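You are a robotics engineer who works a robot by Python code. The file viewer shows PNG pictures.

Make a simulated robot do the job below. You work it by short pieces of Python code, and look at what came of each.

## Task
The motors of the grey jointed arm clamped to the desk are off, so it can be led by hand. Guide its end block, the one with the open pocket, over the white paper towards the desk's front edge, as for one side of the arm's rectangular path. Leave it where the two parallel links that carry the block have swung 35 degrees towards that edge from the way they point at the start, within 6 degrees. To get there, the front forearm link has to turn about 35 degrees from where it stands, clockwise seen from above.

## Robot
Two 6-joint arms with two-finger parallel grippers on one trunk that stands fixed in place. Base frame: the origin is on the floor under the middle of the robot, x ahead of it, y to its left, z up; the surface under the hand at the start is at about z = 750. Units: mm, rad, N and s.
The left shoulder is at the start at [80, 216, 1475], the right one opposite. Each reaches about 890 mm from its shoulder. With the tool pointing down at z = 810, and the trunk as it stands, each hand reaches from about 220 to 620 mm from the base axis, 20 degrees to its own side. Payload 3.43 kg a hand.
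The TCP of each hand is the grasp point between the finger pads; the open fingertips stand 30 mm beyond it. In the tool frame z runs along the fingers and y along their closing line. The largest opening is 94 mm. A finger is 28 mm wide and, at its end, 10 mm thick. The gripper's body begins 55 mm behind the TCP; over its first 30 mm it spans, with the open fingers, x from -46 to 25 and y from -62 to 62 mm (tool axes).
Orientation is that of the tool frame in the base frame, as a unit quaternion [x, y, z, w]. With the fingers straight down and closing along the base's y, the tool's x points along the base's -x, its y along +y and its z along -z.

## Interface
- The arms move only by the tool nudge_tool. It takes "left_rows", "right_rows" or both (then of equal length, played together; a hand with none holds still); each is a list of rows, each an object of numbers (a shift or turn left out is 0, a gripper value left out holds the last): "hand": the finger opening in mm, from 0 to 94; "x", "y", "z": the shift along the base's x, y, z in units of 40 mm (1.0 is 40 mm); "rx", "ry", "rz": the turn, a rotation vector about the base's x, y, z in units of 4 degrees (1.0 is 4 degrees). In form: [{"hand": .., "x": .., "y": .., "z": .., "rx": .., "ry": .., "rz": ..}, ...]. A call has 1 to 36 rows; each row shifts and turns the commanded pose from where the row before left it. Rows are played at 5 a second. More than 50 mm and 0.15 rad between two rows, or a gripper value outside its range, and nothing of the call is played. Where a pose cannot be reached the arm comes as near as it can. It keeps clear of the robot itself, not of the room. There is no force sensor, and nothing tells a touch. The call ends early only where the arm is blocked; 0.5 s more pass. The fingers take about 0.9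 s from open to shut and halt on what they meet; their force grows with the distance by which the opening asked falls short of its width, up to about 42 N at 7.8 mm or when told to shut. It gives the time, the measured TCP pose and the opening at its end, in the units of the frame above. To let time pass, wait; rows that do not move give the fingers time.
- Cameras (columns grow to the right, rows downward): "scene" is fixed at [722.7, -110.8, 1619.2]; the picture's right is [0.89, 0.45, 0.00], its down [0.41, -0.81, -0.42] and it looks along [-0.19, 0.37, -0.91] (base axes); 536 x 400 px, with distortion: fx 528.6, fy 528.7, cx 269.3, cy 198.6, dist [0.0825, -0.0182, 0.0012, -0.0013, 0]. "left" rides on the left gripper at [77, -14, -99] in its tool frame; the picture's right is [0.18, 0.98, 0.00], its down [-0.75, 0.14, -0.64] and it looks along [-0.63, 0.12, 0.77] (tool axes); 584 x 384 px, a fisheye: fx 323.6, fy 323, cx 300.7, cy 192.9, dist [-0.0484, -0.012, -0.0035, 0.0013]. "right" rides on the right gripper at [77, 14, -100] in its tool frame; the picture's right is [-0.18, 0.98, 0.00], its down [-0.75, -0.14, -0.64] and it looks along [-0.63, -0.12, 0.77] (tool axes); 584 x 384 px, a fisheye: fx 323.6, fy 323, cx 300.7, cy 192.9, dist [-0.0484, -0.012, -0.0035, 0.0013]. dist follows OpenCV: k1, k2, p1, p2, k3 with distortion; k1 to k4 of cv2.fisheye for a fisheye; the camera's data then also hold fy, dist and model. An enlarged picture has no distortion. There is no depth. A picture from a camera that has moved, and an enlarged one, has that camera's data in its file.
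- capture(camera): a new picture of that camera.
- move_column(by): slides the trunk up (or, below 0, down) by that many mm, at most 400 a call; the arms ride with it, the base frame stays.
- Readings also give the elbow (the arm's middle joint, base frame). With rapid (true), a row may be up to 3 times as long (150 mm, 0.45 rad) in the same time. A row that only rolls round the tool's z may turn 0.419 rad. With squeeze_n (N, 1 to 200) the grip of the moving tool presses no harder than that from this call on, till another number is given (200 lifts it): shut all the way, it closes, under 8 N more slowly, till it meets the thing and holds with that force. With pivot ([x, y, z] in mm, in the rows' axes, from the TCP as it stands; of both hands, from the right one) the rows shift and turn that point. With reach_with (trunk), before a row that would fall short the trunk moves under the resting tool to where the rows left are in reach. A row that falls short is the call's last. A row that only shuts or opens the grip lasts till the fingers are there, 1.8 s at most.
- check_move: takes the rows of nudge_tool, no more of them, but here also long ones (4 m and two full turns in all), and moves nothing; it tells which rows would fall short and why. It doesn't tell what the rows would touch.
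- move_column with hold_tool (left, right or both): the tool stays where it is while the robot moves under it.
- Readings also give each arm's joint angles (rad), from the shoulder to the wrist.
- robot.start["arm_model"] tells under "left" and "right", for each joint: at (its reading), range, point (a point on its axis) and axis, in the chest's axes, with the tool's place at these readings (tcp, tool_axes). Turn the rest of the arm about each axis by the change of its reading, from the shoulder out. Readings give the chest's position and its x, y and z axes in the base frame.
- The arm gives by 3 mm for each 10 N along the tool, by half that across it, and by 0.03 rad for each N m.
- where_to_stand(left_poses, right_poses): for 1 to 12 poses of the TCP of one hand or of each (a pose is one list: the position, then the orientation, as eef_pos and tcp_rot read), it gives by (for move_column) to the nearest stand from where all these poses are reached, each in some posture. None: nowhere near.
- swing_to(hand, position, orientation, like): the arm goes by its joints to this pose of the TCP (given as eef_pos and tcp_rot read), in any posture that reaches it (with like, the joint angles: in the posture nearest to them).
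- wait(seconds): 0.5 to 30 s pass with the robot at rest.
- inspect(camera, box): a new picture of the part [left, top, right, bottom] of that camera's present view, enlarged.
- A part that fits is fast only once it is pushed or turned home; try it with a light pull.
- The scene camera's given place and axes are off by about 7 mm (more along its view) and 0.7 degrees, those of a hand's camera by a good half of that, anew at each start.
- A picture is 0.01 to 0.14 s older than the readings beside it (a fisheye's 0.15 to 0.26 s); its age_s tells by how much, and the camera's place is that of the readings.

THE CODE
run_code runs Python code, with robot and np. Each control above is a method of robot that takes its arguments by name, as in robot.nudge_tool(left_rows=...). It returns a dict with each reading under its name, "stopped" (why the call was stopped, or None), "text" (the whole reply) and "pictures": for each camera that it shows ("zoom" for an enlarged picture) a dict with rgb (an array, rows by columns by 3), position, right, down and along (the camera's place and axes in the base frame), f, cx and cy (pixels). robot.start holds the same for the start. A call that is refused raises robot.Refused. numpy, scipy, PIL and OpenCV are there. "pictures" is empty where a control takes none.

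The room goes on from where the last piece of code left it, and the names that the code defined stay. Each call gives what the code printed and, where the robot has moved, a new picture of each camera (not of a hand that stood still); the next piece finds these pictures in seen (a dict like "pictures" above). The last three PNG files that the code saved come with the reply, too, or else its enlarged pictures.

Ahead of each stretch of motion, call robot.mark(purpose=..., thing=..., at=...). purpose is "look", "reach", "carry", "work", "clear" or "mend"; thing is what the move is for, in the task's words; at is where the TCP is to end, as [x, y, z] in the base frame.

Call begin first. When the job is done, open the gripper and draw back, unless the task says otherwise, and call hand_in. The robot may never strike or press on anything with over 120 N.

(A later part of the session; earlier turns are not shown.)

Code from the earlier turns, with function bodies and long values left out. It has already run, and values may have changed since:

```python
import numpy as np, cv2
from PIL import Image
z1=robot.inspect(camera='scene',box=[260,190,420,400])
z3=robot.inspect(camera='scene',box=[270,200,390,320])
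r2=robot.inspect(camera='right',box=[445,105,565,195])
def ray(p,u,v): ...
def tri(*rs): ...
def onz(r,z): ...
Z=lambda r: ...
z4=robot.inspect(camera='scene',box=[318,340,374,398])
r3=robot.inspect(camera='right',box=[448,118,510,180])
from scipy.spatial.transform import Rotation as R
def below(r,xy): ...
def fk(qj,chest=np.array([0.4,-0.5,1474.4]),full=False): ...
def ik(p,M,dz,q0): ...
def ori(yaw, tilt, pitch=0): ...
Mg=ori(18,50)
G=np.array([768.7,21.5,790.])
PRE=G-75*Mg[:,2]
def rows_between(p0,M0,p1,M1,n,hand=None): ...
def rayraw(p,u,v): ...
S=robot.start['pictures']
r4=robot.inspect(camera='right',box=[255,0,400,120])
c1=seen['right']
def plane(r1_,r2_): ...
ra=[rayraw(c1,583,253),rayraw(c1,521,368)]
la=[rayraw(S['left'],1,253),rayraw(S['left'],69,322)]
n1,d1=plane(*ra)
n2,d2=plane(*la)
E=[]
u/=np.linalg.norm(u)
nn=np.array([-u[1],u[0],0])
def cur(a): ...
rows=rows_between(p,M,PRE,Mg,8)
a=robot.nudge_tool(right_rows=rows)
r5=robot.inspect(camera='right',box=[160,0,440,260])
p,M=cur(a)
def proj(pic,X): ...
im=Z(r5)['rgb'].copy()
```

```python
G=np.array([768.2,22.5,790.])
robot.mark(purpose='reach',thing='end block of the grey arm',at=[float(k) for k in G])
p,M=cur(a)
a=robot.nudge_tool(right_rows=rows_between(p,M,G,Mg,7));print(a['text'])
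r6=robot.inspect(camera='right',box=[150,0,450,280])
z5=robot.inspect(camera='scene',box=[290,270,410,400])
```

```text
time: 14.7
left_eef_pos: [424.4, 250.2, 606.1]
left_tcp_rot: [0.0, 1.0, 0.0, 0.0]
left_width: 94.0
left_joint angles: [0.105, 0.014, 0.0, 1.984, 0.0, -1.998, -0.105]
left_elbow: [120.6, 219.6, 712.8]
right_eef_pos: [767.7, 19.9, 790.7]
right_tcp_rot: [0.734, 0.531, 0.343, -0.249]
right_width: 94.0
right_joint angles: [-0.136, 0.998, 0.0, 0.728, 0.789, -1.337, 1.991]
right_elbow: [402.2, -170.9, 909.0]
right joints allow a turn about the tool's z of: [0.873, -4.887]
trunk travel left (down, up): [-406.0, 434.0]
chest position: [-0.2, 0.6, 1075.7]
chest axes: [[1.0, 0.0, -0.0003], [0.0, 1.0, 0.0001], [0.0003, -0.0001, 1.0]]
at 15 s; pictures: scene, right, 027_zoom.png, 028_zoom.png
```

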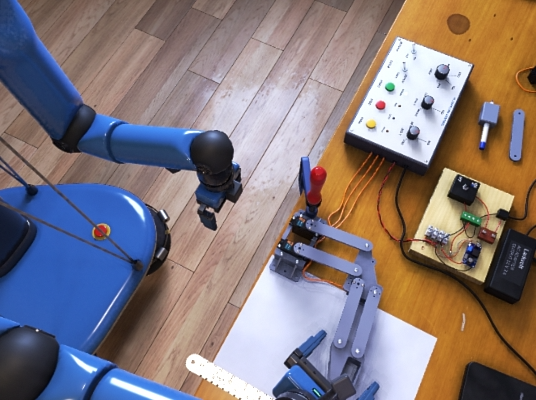

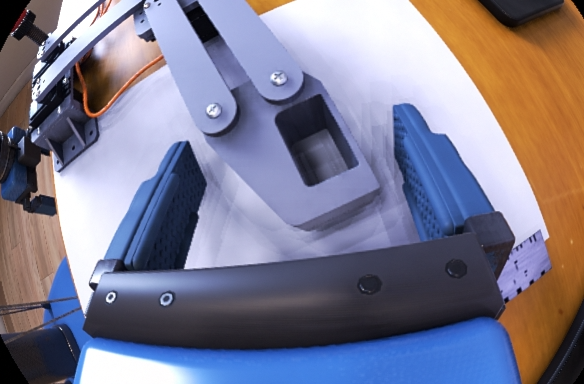

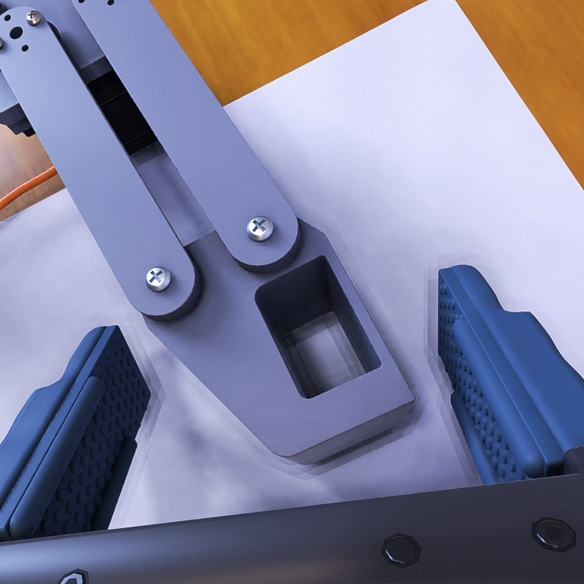

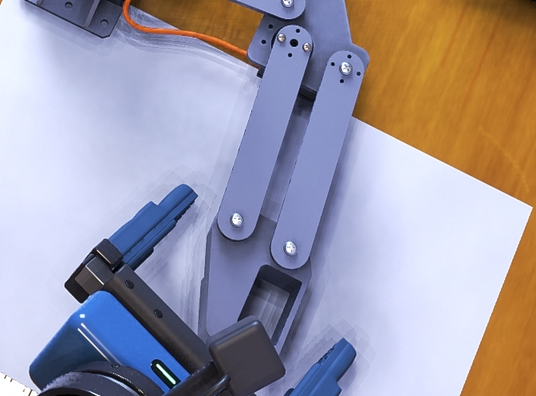

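```python
a=robot.nudge_tool(right_rows=[dict(hand=50)],squeeze_n=12);print(a['text'])
r7=robot.inspect(camera='right',box=[150,0,450,280])
z6=robot.inspect(camera='scene',box=[290,270,410,400])
```

```text
time: 16.9
left_eef_pos: [424.4, 250.3, 606.1]
left_tcp_rot: [0.0, 1.0, 0.0, 0.0]
left_width: 94.0
left_joint angles: [0.105, 0.014, 0.0, 1.984, 0.0, -1.998, -0.105]
left_elbow: [120.6, 219.6, 712.8]
right_eef_pos: [767.3, 21.0, 791.2]
right_tcp_rot: [0.731, 0.535, 0.345, -0.247]
right_width: 69.4
right_joint angles: [-0.136, 0.995, 0.0, 0.737, 0.787, -1.34, 1.983]
right_elbow: [402.2, -174.8, 909.2]
right joints allow a turn about the tool's z of: [0.873, -4.887]
trunk travel left (down, up): [-406.0, 434.0]
chest position: [-0.3, 0.7, 1075.7]
chest axes: [[1.0, 0.0, -0.0002], [0.0, 1.0, 0.0], [0.0002, 0.0, 1.0]]
at 17 s; pictures: scene, right, 031_zoom.png, 032_zoom.png
```

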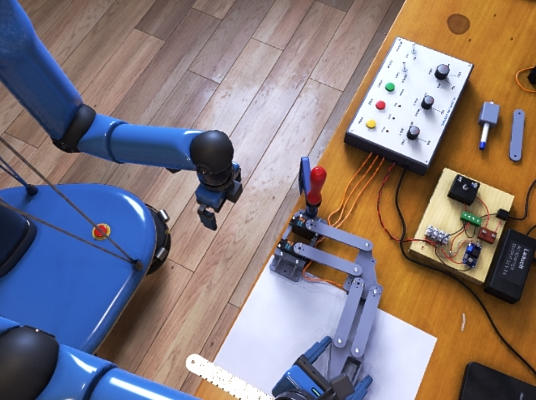

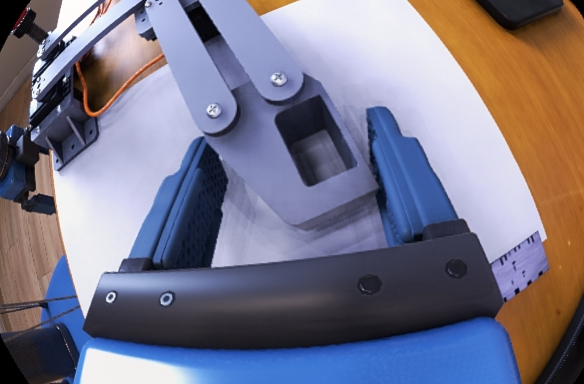

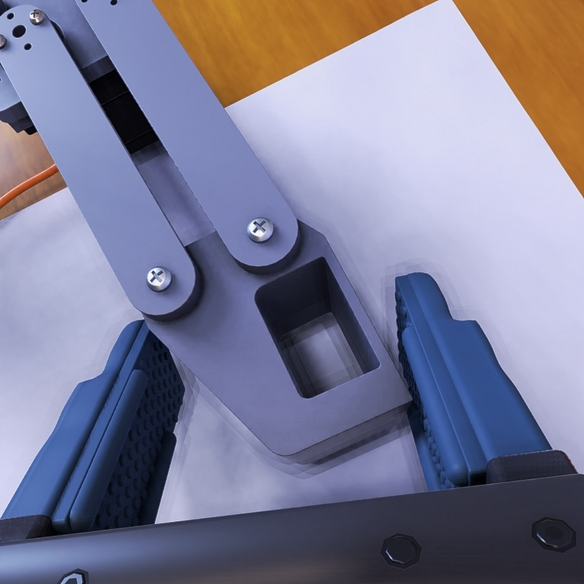

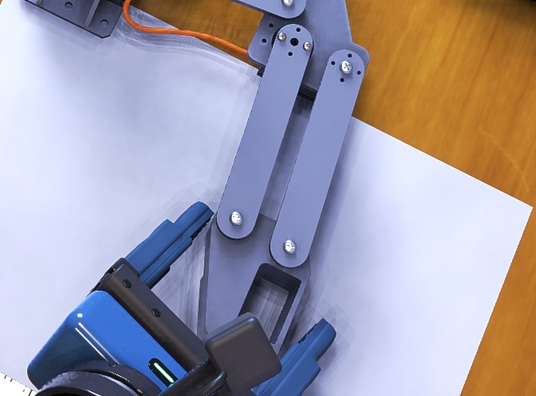

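```python
def ang(pic,e,w,z=800):
    E_=onz(ray(pic,*e),z);W_=onz(ray(pic,*w),z);d=W_-E_
    return round(float(np.degrees(np.arctan2(d[1],d[0]))),2),round(float(np.linalg.norm(d)),1),E_,W_
print('start F',ang(Z(z5),(294,42),(237,219)),'B',ang(Z(z5),(346,68),(290,248)))
print('held  F',ang(Z(z6),(295,41),(236,218)),'B',ang(Z(z6),(346,67),(289,247)))
L=95.5;th0=np.radians(-84.3);u=np.linspace(0,1,15);s=0.3*u+0.7*(3*u**2-2*u**3)
th=th0-np.radians(34.8)*s;xy=L*np.c_[np.cos(th),np.sin(th)]
rows=[dict(x=float(d[0]/40),y=float(d[1]/40)) for d in np.diff(xy,axis=0)]
p,M=cur(a);end=p+np.r_[xy[-1]-xy[0],0];print(end)
ck=robot.check_move(right_rows=rows)['text'];print(ck)
if 'every row' in ck:
    robot.mark(purpose='work',thing='end block of the grey arm',at=[float(k) for k in end])
    a=robot.nudge_tool(right_rows=rows);print(a['text'])
    r8=robot.inspect(camera='right',box=[150,0,450,280])
    z7=robot.inspect(camera='scene',box=[270,250,400,380])
    z8=robot.inspect(camera='scene',box=[270,200,390,320])
```

```text
start F (-84.1, 95.5, array([745.1 , 156.18, 800.  ]), array([754.92,  61.2 , 800.  ])) B (-84.33, 95.9, array([774.09, 155.63, 800.  ]), array([783.56,  60.19, 800.  ]))
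held  F (-84.66, 95.9, array([745.35, 156.9 , 800.  ]), array([754.28,  61.42, 800.  ])) B (-84.6, 96.1, array([773.89, 156.12, 800.  ]), array([782.94,  60.41, 800.  ]))
[711.37  32.58 791.2 ]
every row is in reach
time: 20.0
left_eef_pos: [424.4, 250.1, 606.1]
left_tcp_rot: [0.0, 1.0, 0.0, 0.0]
left_width: 94.0
left_joint angles: [0.105, 0.014, 0.0, 1.984, 0.0, -1.998, -0.105]
left_elbow: [120.6, 219.6, 712.8]
right_eef_pos: [711.4, 33.3, 792.1]
right_tcp_rot: [0.73, 0.537, 0.344, -0.247]
right_width: 69.3
right_joint angles: [-0.169, 0.78, 0.0, 1.157, 0.75, -1.466, 2.152]
right_elbow: [358.1, -171.9, 841.7]
right joints allow a turn about the tool's z of: [0.698, -5.061]
trunk travel left (down, up): [-406.0, 434.0]
chest position: [-0.3, 0.7, 1075.7]
chest axes: [[1.0, -0.0001, -0.0001], [0.0001, 1.0, 0.0], [0.0001, 0.0, 1.0]]
at 20 s; pictures: scene, right, 036_zoom.png, 037_zoom.png, 038_zoom.png
```

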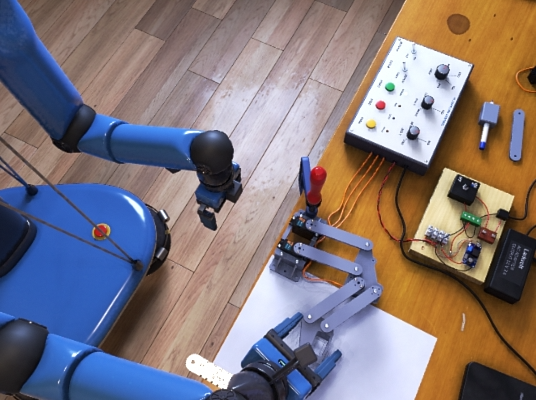

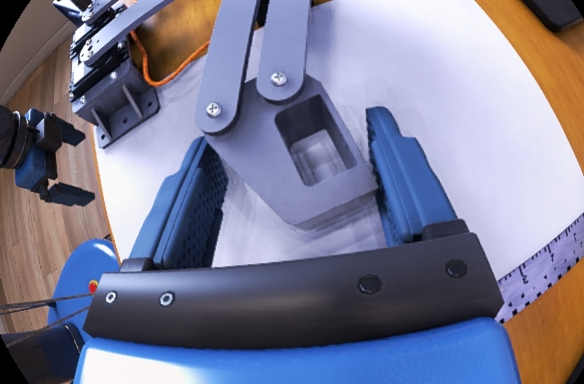

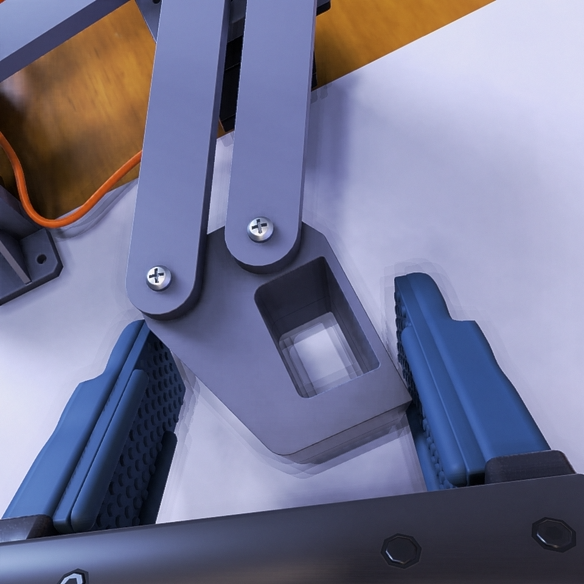

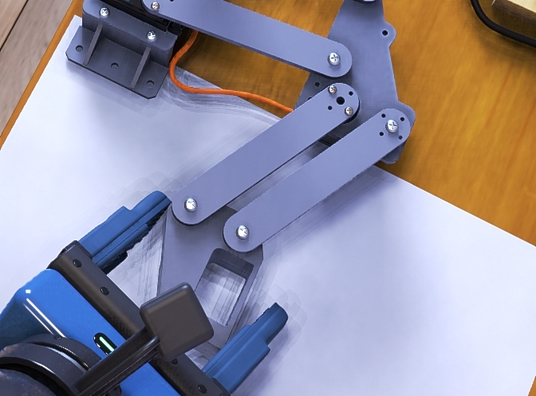

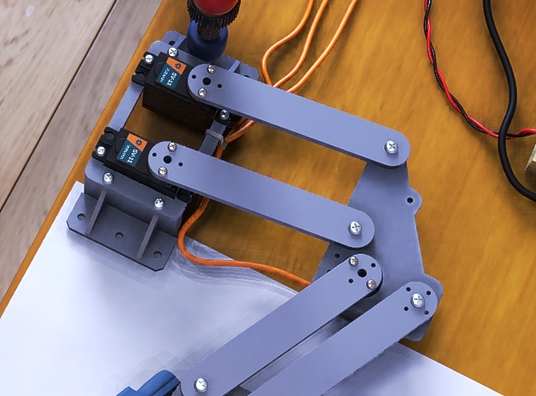

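```python
print('now F',ang(Z(z7),(341,100),(191,205)),'B',ang(Z(z7),(392,127),(243,232)))
print('upper before',ang(Z(z3),(168,160),(355,231))[:2],'now',ang(Z(z8),(168,160),(356,228))[:2])
```

```text
now F (-118.74, 95.9, array([745.21, 157.88, 800.  ]), array([699.12,  73.83, 800.  ])) B (-118.98, 95.1, array([774.05, 156.6 , 800.  ]), array([727.95,  73.38, 800.  ]))
upper before (4.89, 96.8) now (5.85, 96.8)
at 20 s; pictures: none, as the robot has not moved
```

```python
p,M=cur(a)
back=-90*Mg[:,2]+np.array([0,0,35.])
u=np.linspace(0,1,9);s=0.4*u+0.6*(3*u**2-2*u**3)
path=np.array([-90*Mg[:,2]*k+np.array([0,0,35.])*k**2 for k in s])
rows=[dict(hand=94)]+[dict(hand=94,x=float(d[0]/40),y=float(d[1]/40),z=float(d[2]/40)) for d in np.diff(path,axis=0)]
ck=robot.check_move(right_rows=rows)['text'];print(ck)
if 'every row' in ck:
    robot.mark(purpose='clear',thing='end block of the grey arm',at=[float(k) for k in p+back])
    a=robot.nudge_tool(right_rows=rows);print(a['text'])
    z9=robot.inspect(camera='scene',box=[270,250,400,380])
    r9=robot.inspect(camera='right',box=[170,0,430,200])
```

```text
every row is in reach
time: 23.0
left_eef_pos: [424.4, 250.2, 606.1]
left_tcp_rot: [0.0, 1.0, 0.0, 0.0]
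left_width: 94.0
left_joint angles: [0.105, 0.014, 0.0, 1.984, 0.0, -1.998, -0.105]
left_elbow: [120.6, 219.6, 712.8]
right_eef_pos: [690.7, -32.1, 882.6]
right_tcp_rot: [0.733, 0.532, 0.345, -0.245]
right_width: 94.5
right_joint angles: [-0.061, 0.806, 0.0, 1.419, 0.803, -1.733, 2.29]
right_elbow: [366.8, -196.4, 849.9]
right joints allow a turn about the tool's z of: [0.698, -5.236]
trunk travel left (down, up): [-406.0, 434.0]
chest position: [-0.2, 0.7, 1075.7]
chest axes: [[1.0, 0.0, -0.0003], [0.0, 1.0, 0.0], [0.0003, 0.0, 1.0]]
at 23 s; pictures: scene, right, 042_zoom.png, 043_zoom.png
```

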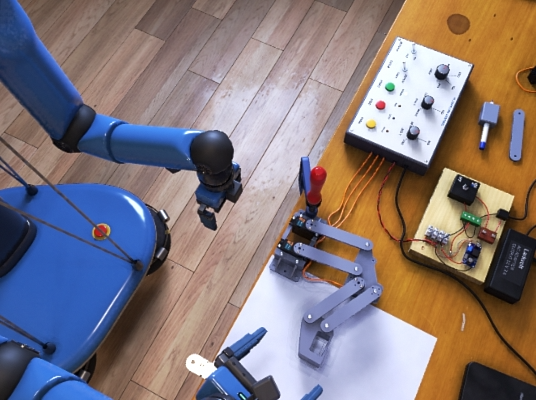

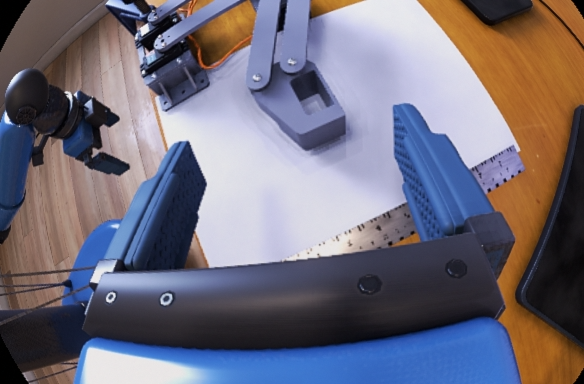

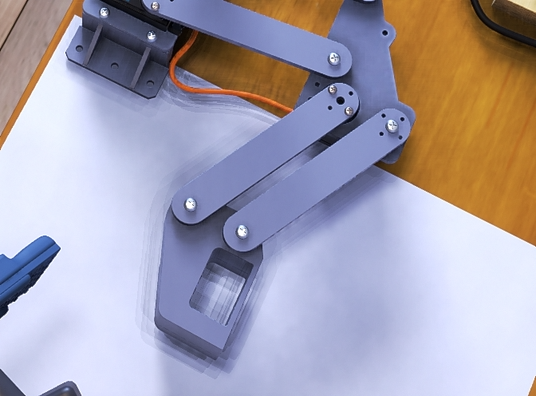

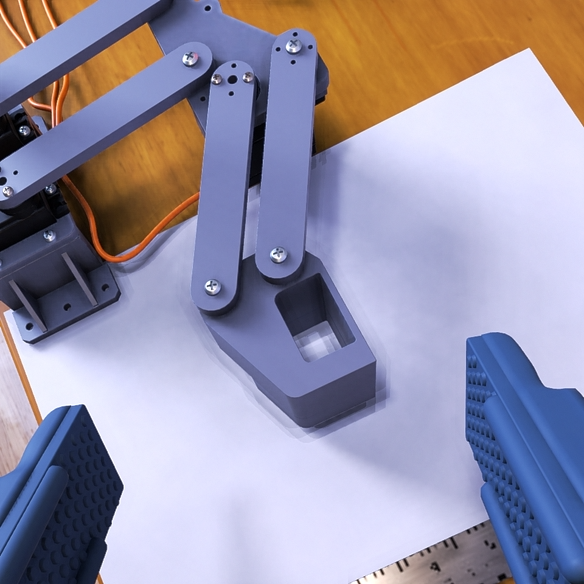

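```python
print('scene',ang(Z(z9),(341,100),(191,205))[0],ang(Z(z9),(392,127),(243,232))[0],'start -84.1 -84.3')
print('hand now',ang(Z(r9),(232,79),(212,287))[0],ang(Z(r9),(293,45),(278,255))[0],'start',ang(Z(r4),(104,94),(260,312))[0],ang(Z(r4),(185,50),(347,268))[0])
```

```text
scene -118.74 -118.98 start -84.1 -84.3
hand now -118.94 -118.65 start -83.72 -83.88
at 23 s; pictures: none, as the robot has not moved
```

Request:
hand_in()

```text
Handed in.
```

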